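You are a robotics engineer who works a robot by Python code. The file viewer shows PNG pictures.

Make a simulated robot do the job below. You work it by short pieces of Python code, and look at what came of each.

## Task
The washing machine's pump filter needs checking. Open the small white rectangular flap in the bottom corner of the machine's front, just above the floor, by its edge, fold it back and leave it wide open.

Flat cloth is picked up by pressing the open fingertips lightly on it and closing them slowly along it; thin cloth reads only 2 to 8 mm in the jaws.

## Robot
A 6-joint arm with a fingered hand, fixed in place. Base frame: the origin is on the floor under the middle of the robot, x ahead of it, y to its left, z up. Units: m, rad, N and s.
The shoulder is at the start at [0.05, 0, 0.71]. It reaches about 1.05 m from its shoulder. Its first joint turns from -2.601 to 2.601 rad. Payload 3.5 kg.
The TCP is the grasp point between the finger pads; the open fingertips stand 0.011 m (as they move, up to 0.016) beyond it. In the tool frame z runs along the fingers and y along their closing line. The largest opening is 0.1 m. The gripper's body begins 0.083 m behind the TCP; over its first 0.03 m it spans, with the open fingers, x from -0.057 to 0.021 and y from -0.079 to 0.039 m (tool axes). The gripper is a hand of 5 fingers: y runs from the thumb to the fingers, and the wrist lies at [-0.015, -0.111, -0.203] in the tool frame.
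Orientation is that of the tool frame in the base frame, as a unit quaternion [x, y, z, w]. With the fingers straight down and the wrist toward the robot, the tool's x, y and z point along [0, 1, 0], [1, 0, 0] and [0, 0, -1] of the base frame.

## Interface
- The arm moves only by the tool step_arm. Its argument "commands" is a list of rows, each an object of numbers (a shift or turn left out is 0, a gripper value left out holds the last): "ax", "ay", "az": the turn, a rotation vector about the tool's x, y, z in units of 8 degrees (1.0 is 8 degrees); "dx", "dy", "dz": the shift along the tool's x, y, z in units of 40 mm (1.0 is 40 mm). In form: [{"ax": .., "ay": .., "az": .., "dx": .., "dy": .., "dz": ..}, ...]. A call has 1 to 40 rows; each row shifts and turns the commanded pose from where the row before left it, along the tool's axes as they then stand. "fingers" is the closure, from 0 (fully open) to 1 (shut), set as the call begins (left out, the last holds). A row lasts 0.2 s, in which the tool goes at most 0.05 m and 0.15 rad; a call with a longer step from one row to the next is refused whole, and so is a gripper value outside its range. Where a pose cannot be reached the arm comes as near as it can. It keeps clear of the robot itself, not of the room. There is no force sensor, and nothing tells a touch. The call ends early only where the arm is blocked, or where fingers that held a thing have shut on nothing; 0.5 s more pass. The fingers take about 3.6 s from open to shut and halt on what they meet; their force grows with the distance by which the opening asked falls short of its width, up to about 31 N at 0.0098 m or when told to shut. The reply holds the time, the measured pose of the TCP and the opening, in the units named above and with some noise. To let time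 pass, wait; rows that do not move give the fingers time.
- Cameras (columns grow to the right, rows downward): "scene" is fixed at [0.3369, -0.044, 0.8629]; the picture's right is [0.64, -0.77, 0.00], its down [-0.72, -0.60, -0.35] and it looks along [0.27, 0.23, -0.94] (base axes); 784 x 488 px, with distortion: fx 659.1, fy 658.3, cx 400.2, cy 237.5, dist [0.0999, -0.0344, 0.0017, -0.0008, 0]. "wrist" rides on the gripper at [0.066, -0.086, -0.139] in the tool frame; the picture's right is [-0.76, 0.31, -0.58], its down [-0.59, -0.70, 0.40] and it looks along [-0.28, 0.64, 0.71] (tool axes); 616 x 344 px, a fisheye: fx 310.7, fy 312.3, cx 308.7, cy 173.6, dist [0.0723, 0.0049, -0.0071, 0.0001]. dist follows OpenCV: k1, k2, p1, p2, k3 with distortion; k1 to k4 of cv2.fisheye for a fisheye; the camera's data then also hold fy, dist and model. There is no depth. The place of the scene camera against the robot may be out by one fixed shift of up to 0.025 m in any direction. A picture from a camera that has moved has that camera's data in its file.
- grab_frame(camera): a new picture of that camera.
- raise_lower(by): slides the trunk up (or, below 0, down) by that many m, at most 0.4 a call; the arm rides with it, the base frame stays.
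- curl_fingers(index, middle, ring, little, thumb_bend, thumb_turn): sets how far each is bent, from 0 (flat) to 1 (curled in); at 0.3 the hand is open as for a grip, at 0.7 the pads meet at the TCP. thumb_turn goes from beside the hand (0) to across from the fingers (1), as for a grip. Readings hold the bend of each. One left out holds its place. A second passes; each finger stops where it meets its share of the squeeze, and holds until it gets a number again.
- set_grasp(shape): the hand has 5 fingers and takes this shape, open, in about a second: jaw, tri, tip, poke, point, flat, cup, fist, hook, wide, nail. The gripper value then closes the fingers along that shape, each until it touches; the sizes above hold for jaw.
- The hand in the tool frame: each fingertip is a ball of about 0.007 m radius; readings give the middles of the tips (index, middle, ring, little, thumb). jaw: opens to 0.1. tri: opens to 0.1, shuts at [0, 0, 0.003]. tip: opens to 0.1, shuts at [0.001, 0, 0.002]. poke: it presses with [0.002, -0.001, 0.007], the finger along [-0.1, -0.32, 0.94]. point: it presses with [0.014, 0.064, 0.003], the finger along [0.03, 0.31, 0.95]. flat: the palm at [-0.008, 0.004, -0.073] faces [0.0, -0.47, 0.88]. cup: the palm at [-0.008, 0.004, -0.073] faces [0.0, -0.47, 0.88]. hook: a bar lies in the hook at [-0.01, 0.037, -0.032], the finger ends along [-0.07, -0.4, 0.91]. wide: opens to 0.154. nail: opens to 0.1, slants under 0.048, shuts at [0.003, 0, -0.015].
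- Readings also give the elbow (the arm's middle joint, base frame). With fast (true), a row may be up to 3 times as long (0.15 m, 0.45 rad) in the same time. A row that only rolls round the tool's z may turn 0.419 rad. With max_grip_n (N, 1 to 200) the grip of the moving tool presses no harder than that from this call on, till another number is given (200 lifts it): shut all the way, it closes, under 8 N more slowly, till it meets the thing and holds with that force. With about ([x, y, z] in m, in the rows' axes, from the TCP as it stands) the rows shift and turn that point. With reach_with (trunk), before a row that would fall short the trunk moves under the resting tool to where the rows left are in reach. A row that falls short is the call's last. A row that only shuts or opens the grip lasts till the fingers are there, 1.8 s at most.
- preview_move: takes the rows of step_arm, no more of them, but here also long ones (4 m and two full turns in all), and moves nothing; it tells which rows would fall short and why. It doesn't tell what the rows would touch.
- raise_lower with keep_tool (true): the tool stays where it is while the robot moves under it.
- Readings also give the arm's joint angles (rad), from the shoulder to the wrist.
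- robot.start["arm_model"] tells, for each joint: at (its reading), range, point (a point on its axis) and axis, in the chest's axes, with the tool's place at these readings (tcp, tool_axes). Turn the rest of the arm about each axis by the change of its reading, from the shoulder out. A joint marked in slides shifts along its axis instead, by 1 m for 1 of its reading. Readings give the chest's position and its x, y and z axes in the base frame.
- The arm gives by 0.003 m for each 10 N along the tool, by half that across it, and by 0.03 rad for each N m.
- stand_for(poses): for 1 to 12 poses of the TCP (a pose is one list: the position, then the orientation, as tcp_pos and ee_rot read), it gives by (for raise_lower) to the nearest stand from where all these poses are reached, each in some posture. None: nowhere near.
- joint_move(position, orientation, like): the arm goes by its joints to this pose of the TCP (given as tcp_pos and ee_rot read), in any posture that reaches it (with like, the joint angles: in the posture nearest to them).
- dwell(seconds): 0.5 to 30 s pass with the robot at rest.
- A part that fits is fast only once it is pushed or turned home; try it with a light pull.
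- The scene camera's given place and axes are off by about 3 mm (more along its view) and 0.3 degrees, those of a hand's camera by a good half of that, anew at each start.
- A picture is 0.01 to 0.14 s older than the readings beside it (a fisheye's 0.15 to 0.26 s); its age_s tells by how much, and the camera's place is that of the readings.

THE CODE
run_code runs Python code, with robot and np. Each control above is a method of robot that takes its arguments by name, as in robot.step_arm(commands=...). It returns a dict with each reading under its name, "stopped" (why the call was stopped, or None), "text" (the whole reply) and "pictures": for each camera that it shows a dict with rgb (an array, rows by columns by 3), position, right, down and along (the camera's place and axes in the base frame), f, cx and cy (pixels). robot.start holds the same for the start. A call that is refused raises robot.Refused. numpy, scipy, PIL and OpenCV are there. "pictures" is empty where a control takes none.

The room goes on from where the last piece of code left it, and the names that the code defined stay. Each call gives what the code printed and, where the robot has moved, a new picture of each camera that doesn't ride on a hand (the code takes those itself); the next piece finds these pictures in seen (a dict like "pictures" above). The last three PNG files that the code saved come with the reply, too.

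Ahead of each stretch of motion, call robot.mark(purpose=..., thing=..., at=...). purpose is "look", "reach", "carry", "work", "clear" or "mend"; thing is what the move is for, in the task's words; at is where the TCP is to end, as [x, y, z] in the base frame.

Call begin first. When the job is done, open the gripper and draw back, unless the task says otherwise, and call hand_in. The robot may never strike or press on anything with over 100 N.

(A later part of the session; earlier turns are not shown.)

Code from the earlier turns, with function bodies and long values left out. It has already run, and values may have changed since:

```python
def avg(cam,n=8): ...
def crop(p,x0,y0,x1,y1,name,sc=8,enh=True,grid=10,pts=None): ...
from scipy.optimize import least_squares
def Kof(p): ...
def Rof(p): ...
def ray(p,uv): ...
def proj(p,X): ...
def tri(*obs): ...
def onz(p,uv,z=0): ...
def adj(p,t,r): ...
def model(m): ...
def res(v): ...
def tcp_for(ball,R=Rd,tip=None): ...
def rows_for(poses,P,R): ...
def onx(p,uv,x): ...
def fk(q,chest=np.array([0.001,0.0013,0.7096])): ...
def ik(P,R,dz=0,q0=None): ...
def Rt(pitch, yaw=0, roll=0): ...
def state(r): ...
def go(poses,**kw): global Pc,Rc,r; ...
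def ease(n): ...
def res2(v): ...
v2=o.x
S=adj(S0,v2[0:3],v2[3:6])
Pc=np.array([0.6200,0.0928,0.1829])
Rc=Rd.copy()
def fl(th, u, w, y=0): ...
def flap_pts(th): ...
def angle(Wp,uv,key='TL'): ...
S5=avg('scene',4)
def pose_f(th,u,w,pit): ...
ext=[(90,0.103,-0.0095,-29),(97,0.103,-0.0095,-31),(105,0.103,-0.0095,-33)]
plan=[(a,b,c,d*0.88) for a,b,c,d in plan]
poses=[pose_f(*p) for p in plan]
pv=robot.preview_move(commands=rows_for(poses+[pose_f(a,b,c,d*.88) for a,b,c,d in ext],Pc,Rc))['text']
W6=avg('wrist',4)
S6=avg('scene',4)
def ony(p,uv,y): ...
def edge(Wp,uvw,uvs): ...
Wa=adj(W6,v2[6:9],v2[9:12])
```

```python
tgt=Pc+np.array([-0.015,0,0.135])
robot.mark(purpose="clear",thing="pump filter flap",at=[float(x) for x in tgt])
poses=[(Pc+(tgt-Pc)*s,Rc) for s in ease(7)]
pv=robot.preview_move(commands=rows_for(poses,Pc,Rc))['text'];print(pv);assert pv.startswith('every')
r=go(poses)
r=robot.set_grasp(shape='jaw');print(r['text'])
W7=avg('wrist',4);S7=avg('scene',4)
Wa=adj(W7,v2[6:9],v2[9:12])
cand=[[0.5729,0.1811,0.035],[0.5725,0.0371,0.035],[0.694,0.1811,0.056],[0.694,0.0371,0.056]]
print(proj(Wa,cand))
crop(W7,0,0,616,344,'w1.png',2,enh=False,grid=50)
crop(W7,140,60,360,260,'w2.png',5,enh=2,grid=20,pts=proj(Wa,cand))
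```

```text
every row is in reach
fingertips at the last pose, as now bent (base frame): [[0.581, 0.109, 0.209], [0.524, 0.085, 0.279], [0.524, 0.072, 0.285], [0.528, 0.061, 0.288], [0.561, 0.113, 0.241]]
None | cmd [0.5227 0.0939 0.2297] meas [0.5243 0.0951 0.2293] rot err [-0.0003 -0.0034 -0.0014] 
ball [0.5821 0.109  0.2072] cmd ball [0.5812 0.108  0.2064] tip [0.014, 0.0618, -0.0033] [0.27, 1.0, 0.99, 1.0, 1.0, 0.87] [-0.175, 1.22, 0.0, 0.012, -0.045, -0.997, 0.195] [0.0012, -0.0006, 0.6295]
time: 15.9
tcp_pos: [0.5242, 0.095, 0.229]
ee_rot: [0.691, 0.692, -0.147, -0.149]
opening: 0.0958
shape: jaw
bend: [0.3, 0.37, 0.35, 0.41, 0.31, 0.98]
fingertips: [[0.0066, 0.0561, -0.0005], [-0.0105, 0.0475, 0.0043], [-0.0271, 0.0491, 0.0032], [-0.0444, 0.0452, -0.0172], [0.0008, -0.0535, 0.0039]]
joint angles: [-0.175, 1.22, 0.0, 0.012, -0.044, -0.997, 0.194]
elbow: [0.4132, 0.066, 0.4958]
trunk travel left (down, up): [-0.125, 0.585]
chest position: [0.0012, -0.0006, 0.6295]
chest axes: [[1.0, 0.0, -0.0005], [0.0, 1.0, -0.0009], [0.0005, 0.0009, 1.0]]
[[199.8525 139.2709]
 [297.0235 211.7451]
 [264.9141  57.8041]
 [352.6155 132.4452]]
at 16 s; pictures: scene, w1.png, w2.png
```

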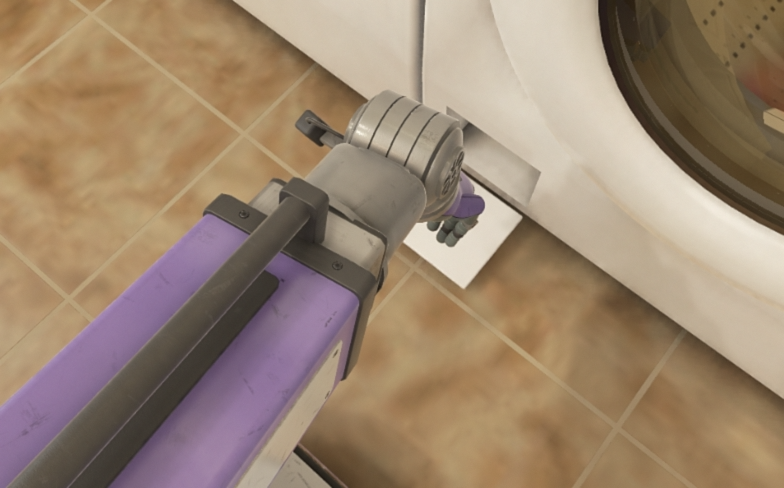

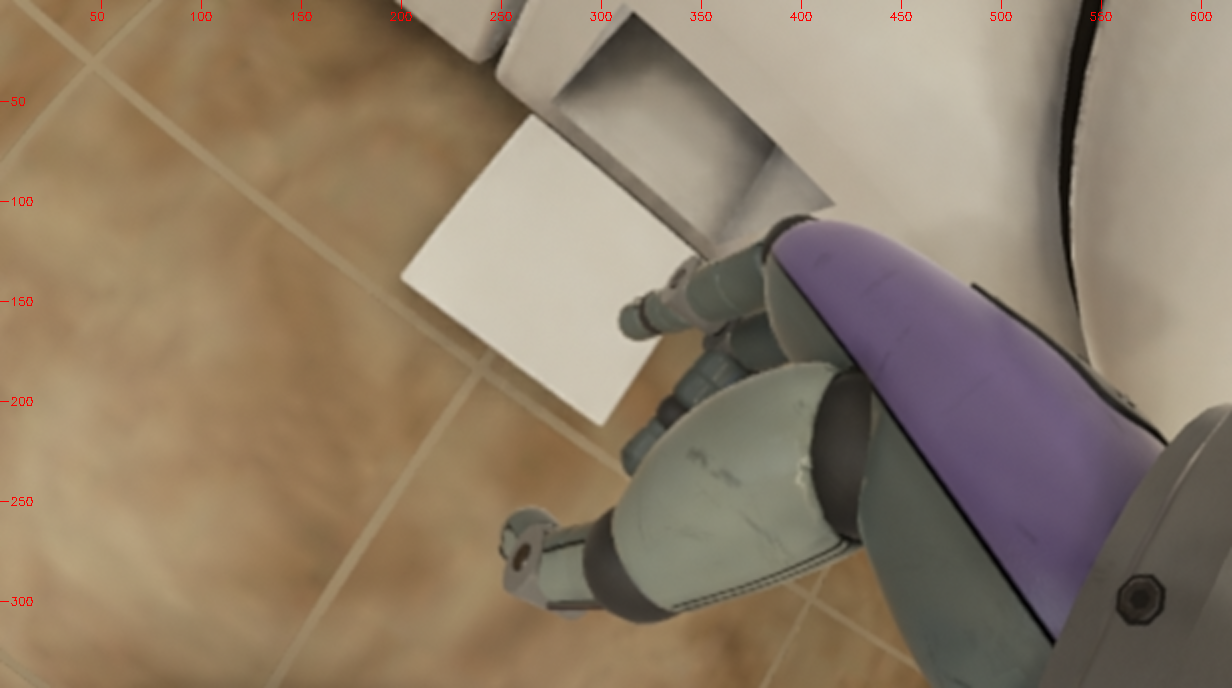

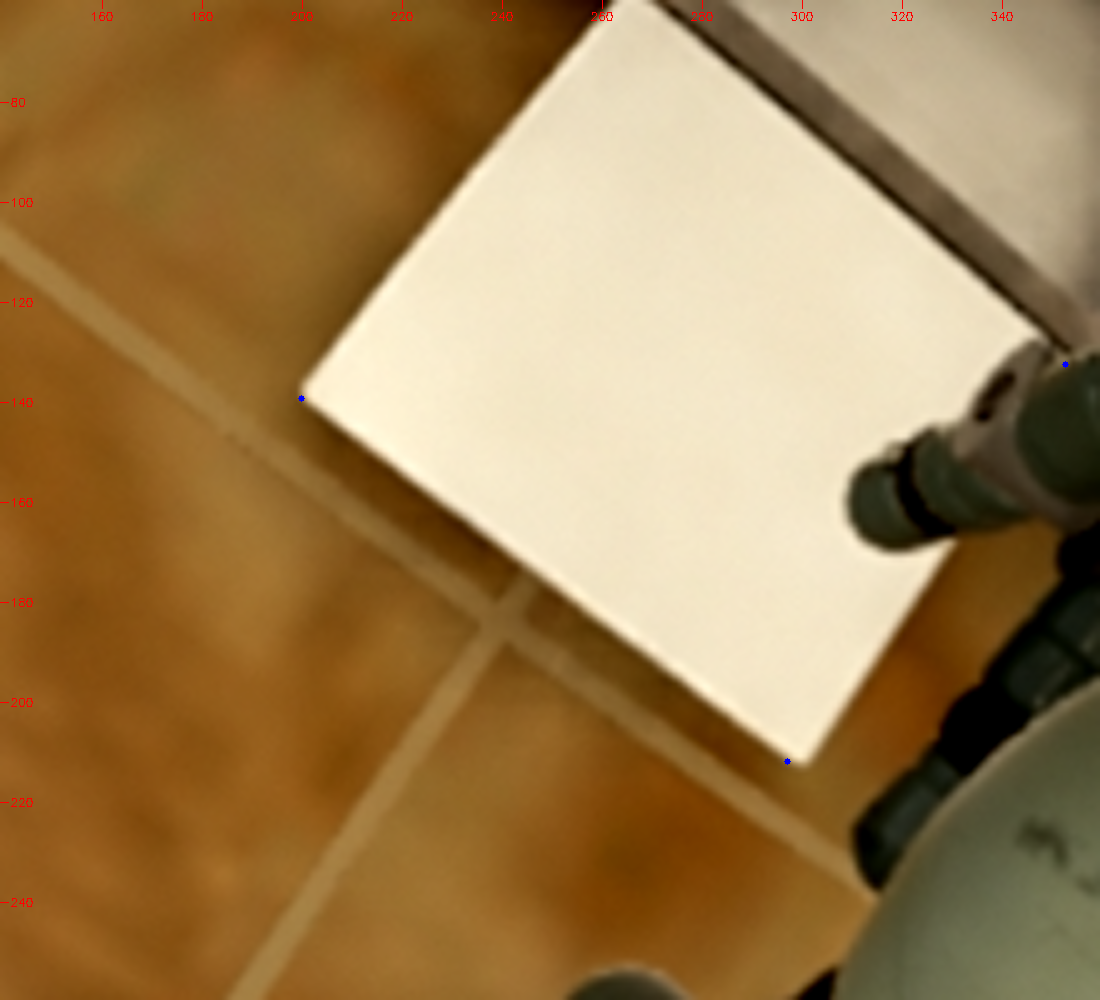

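Request:
hand_in()

```text
Handed in.
```

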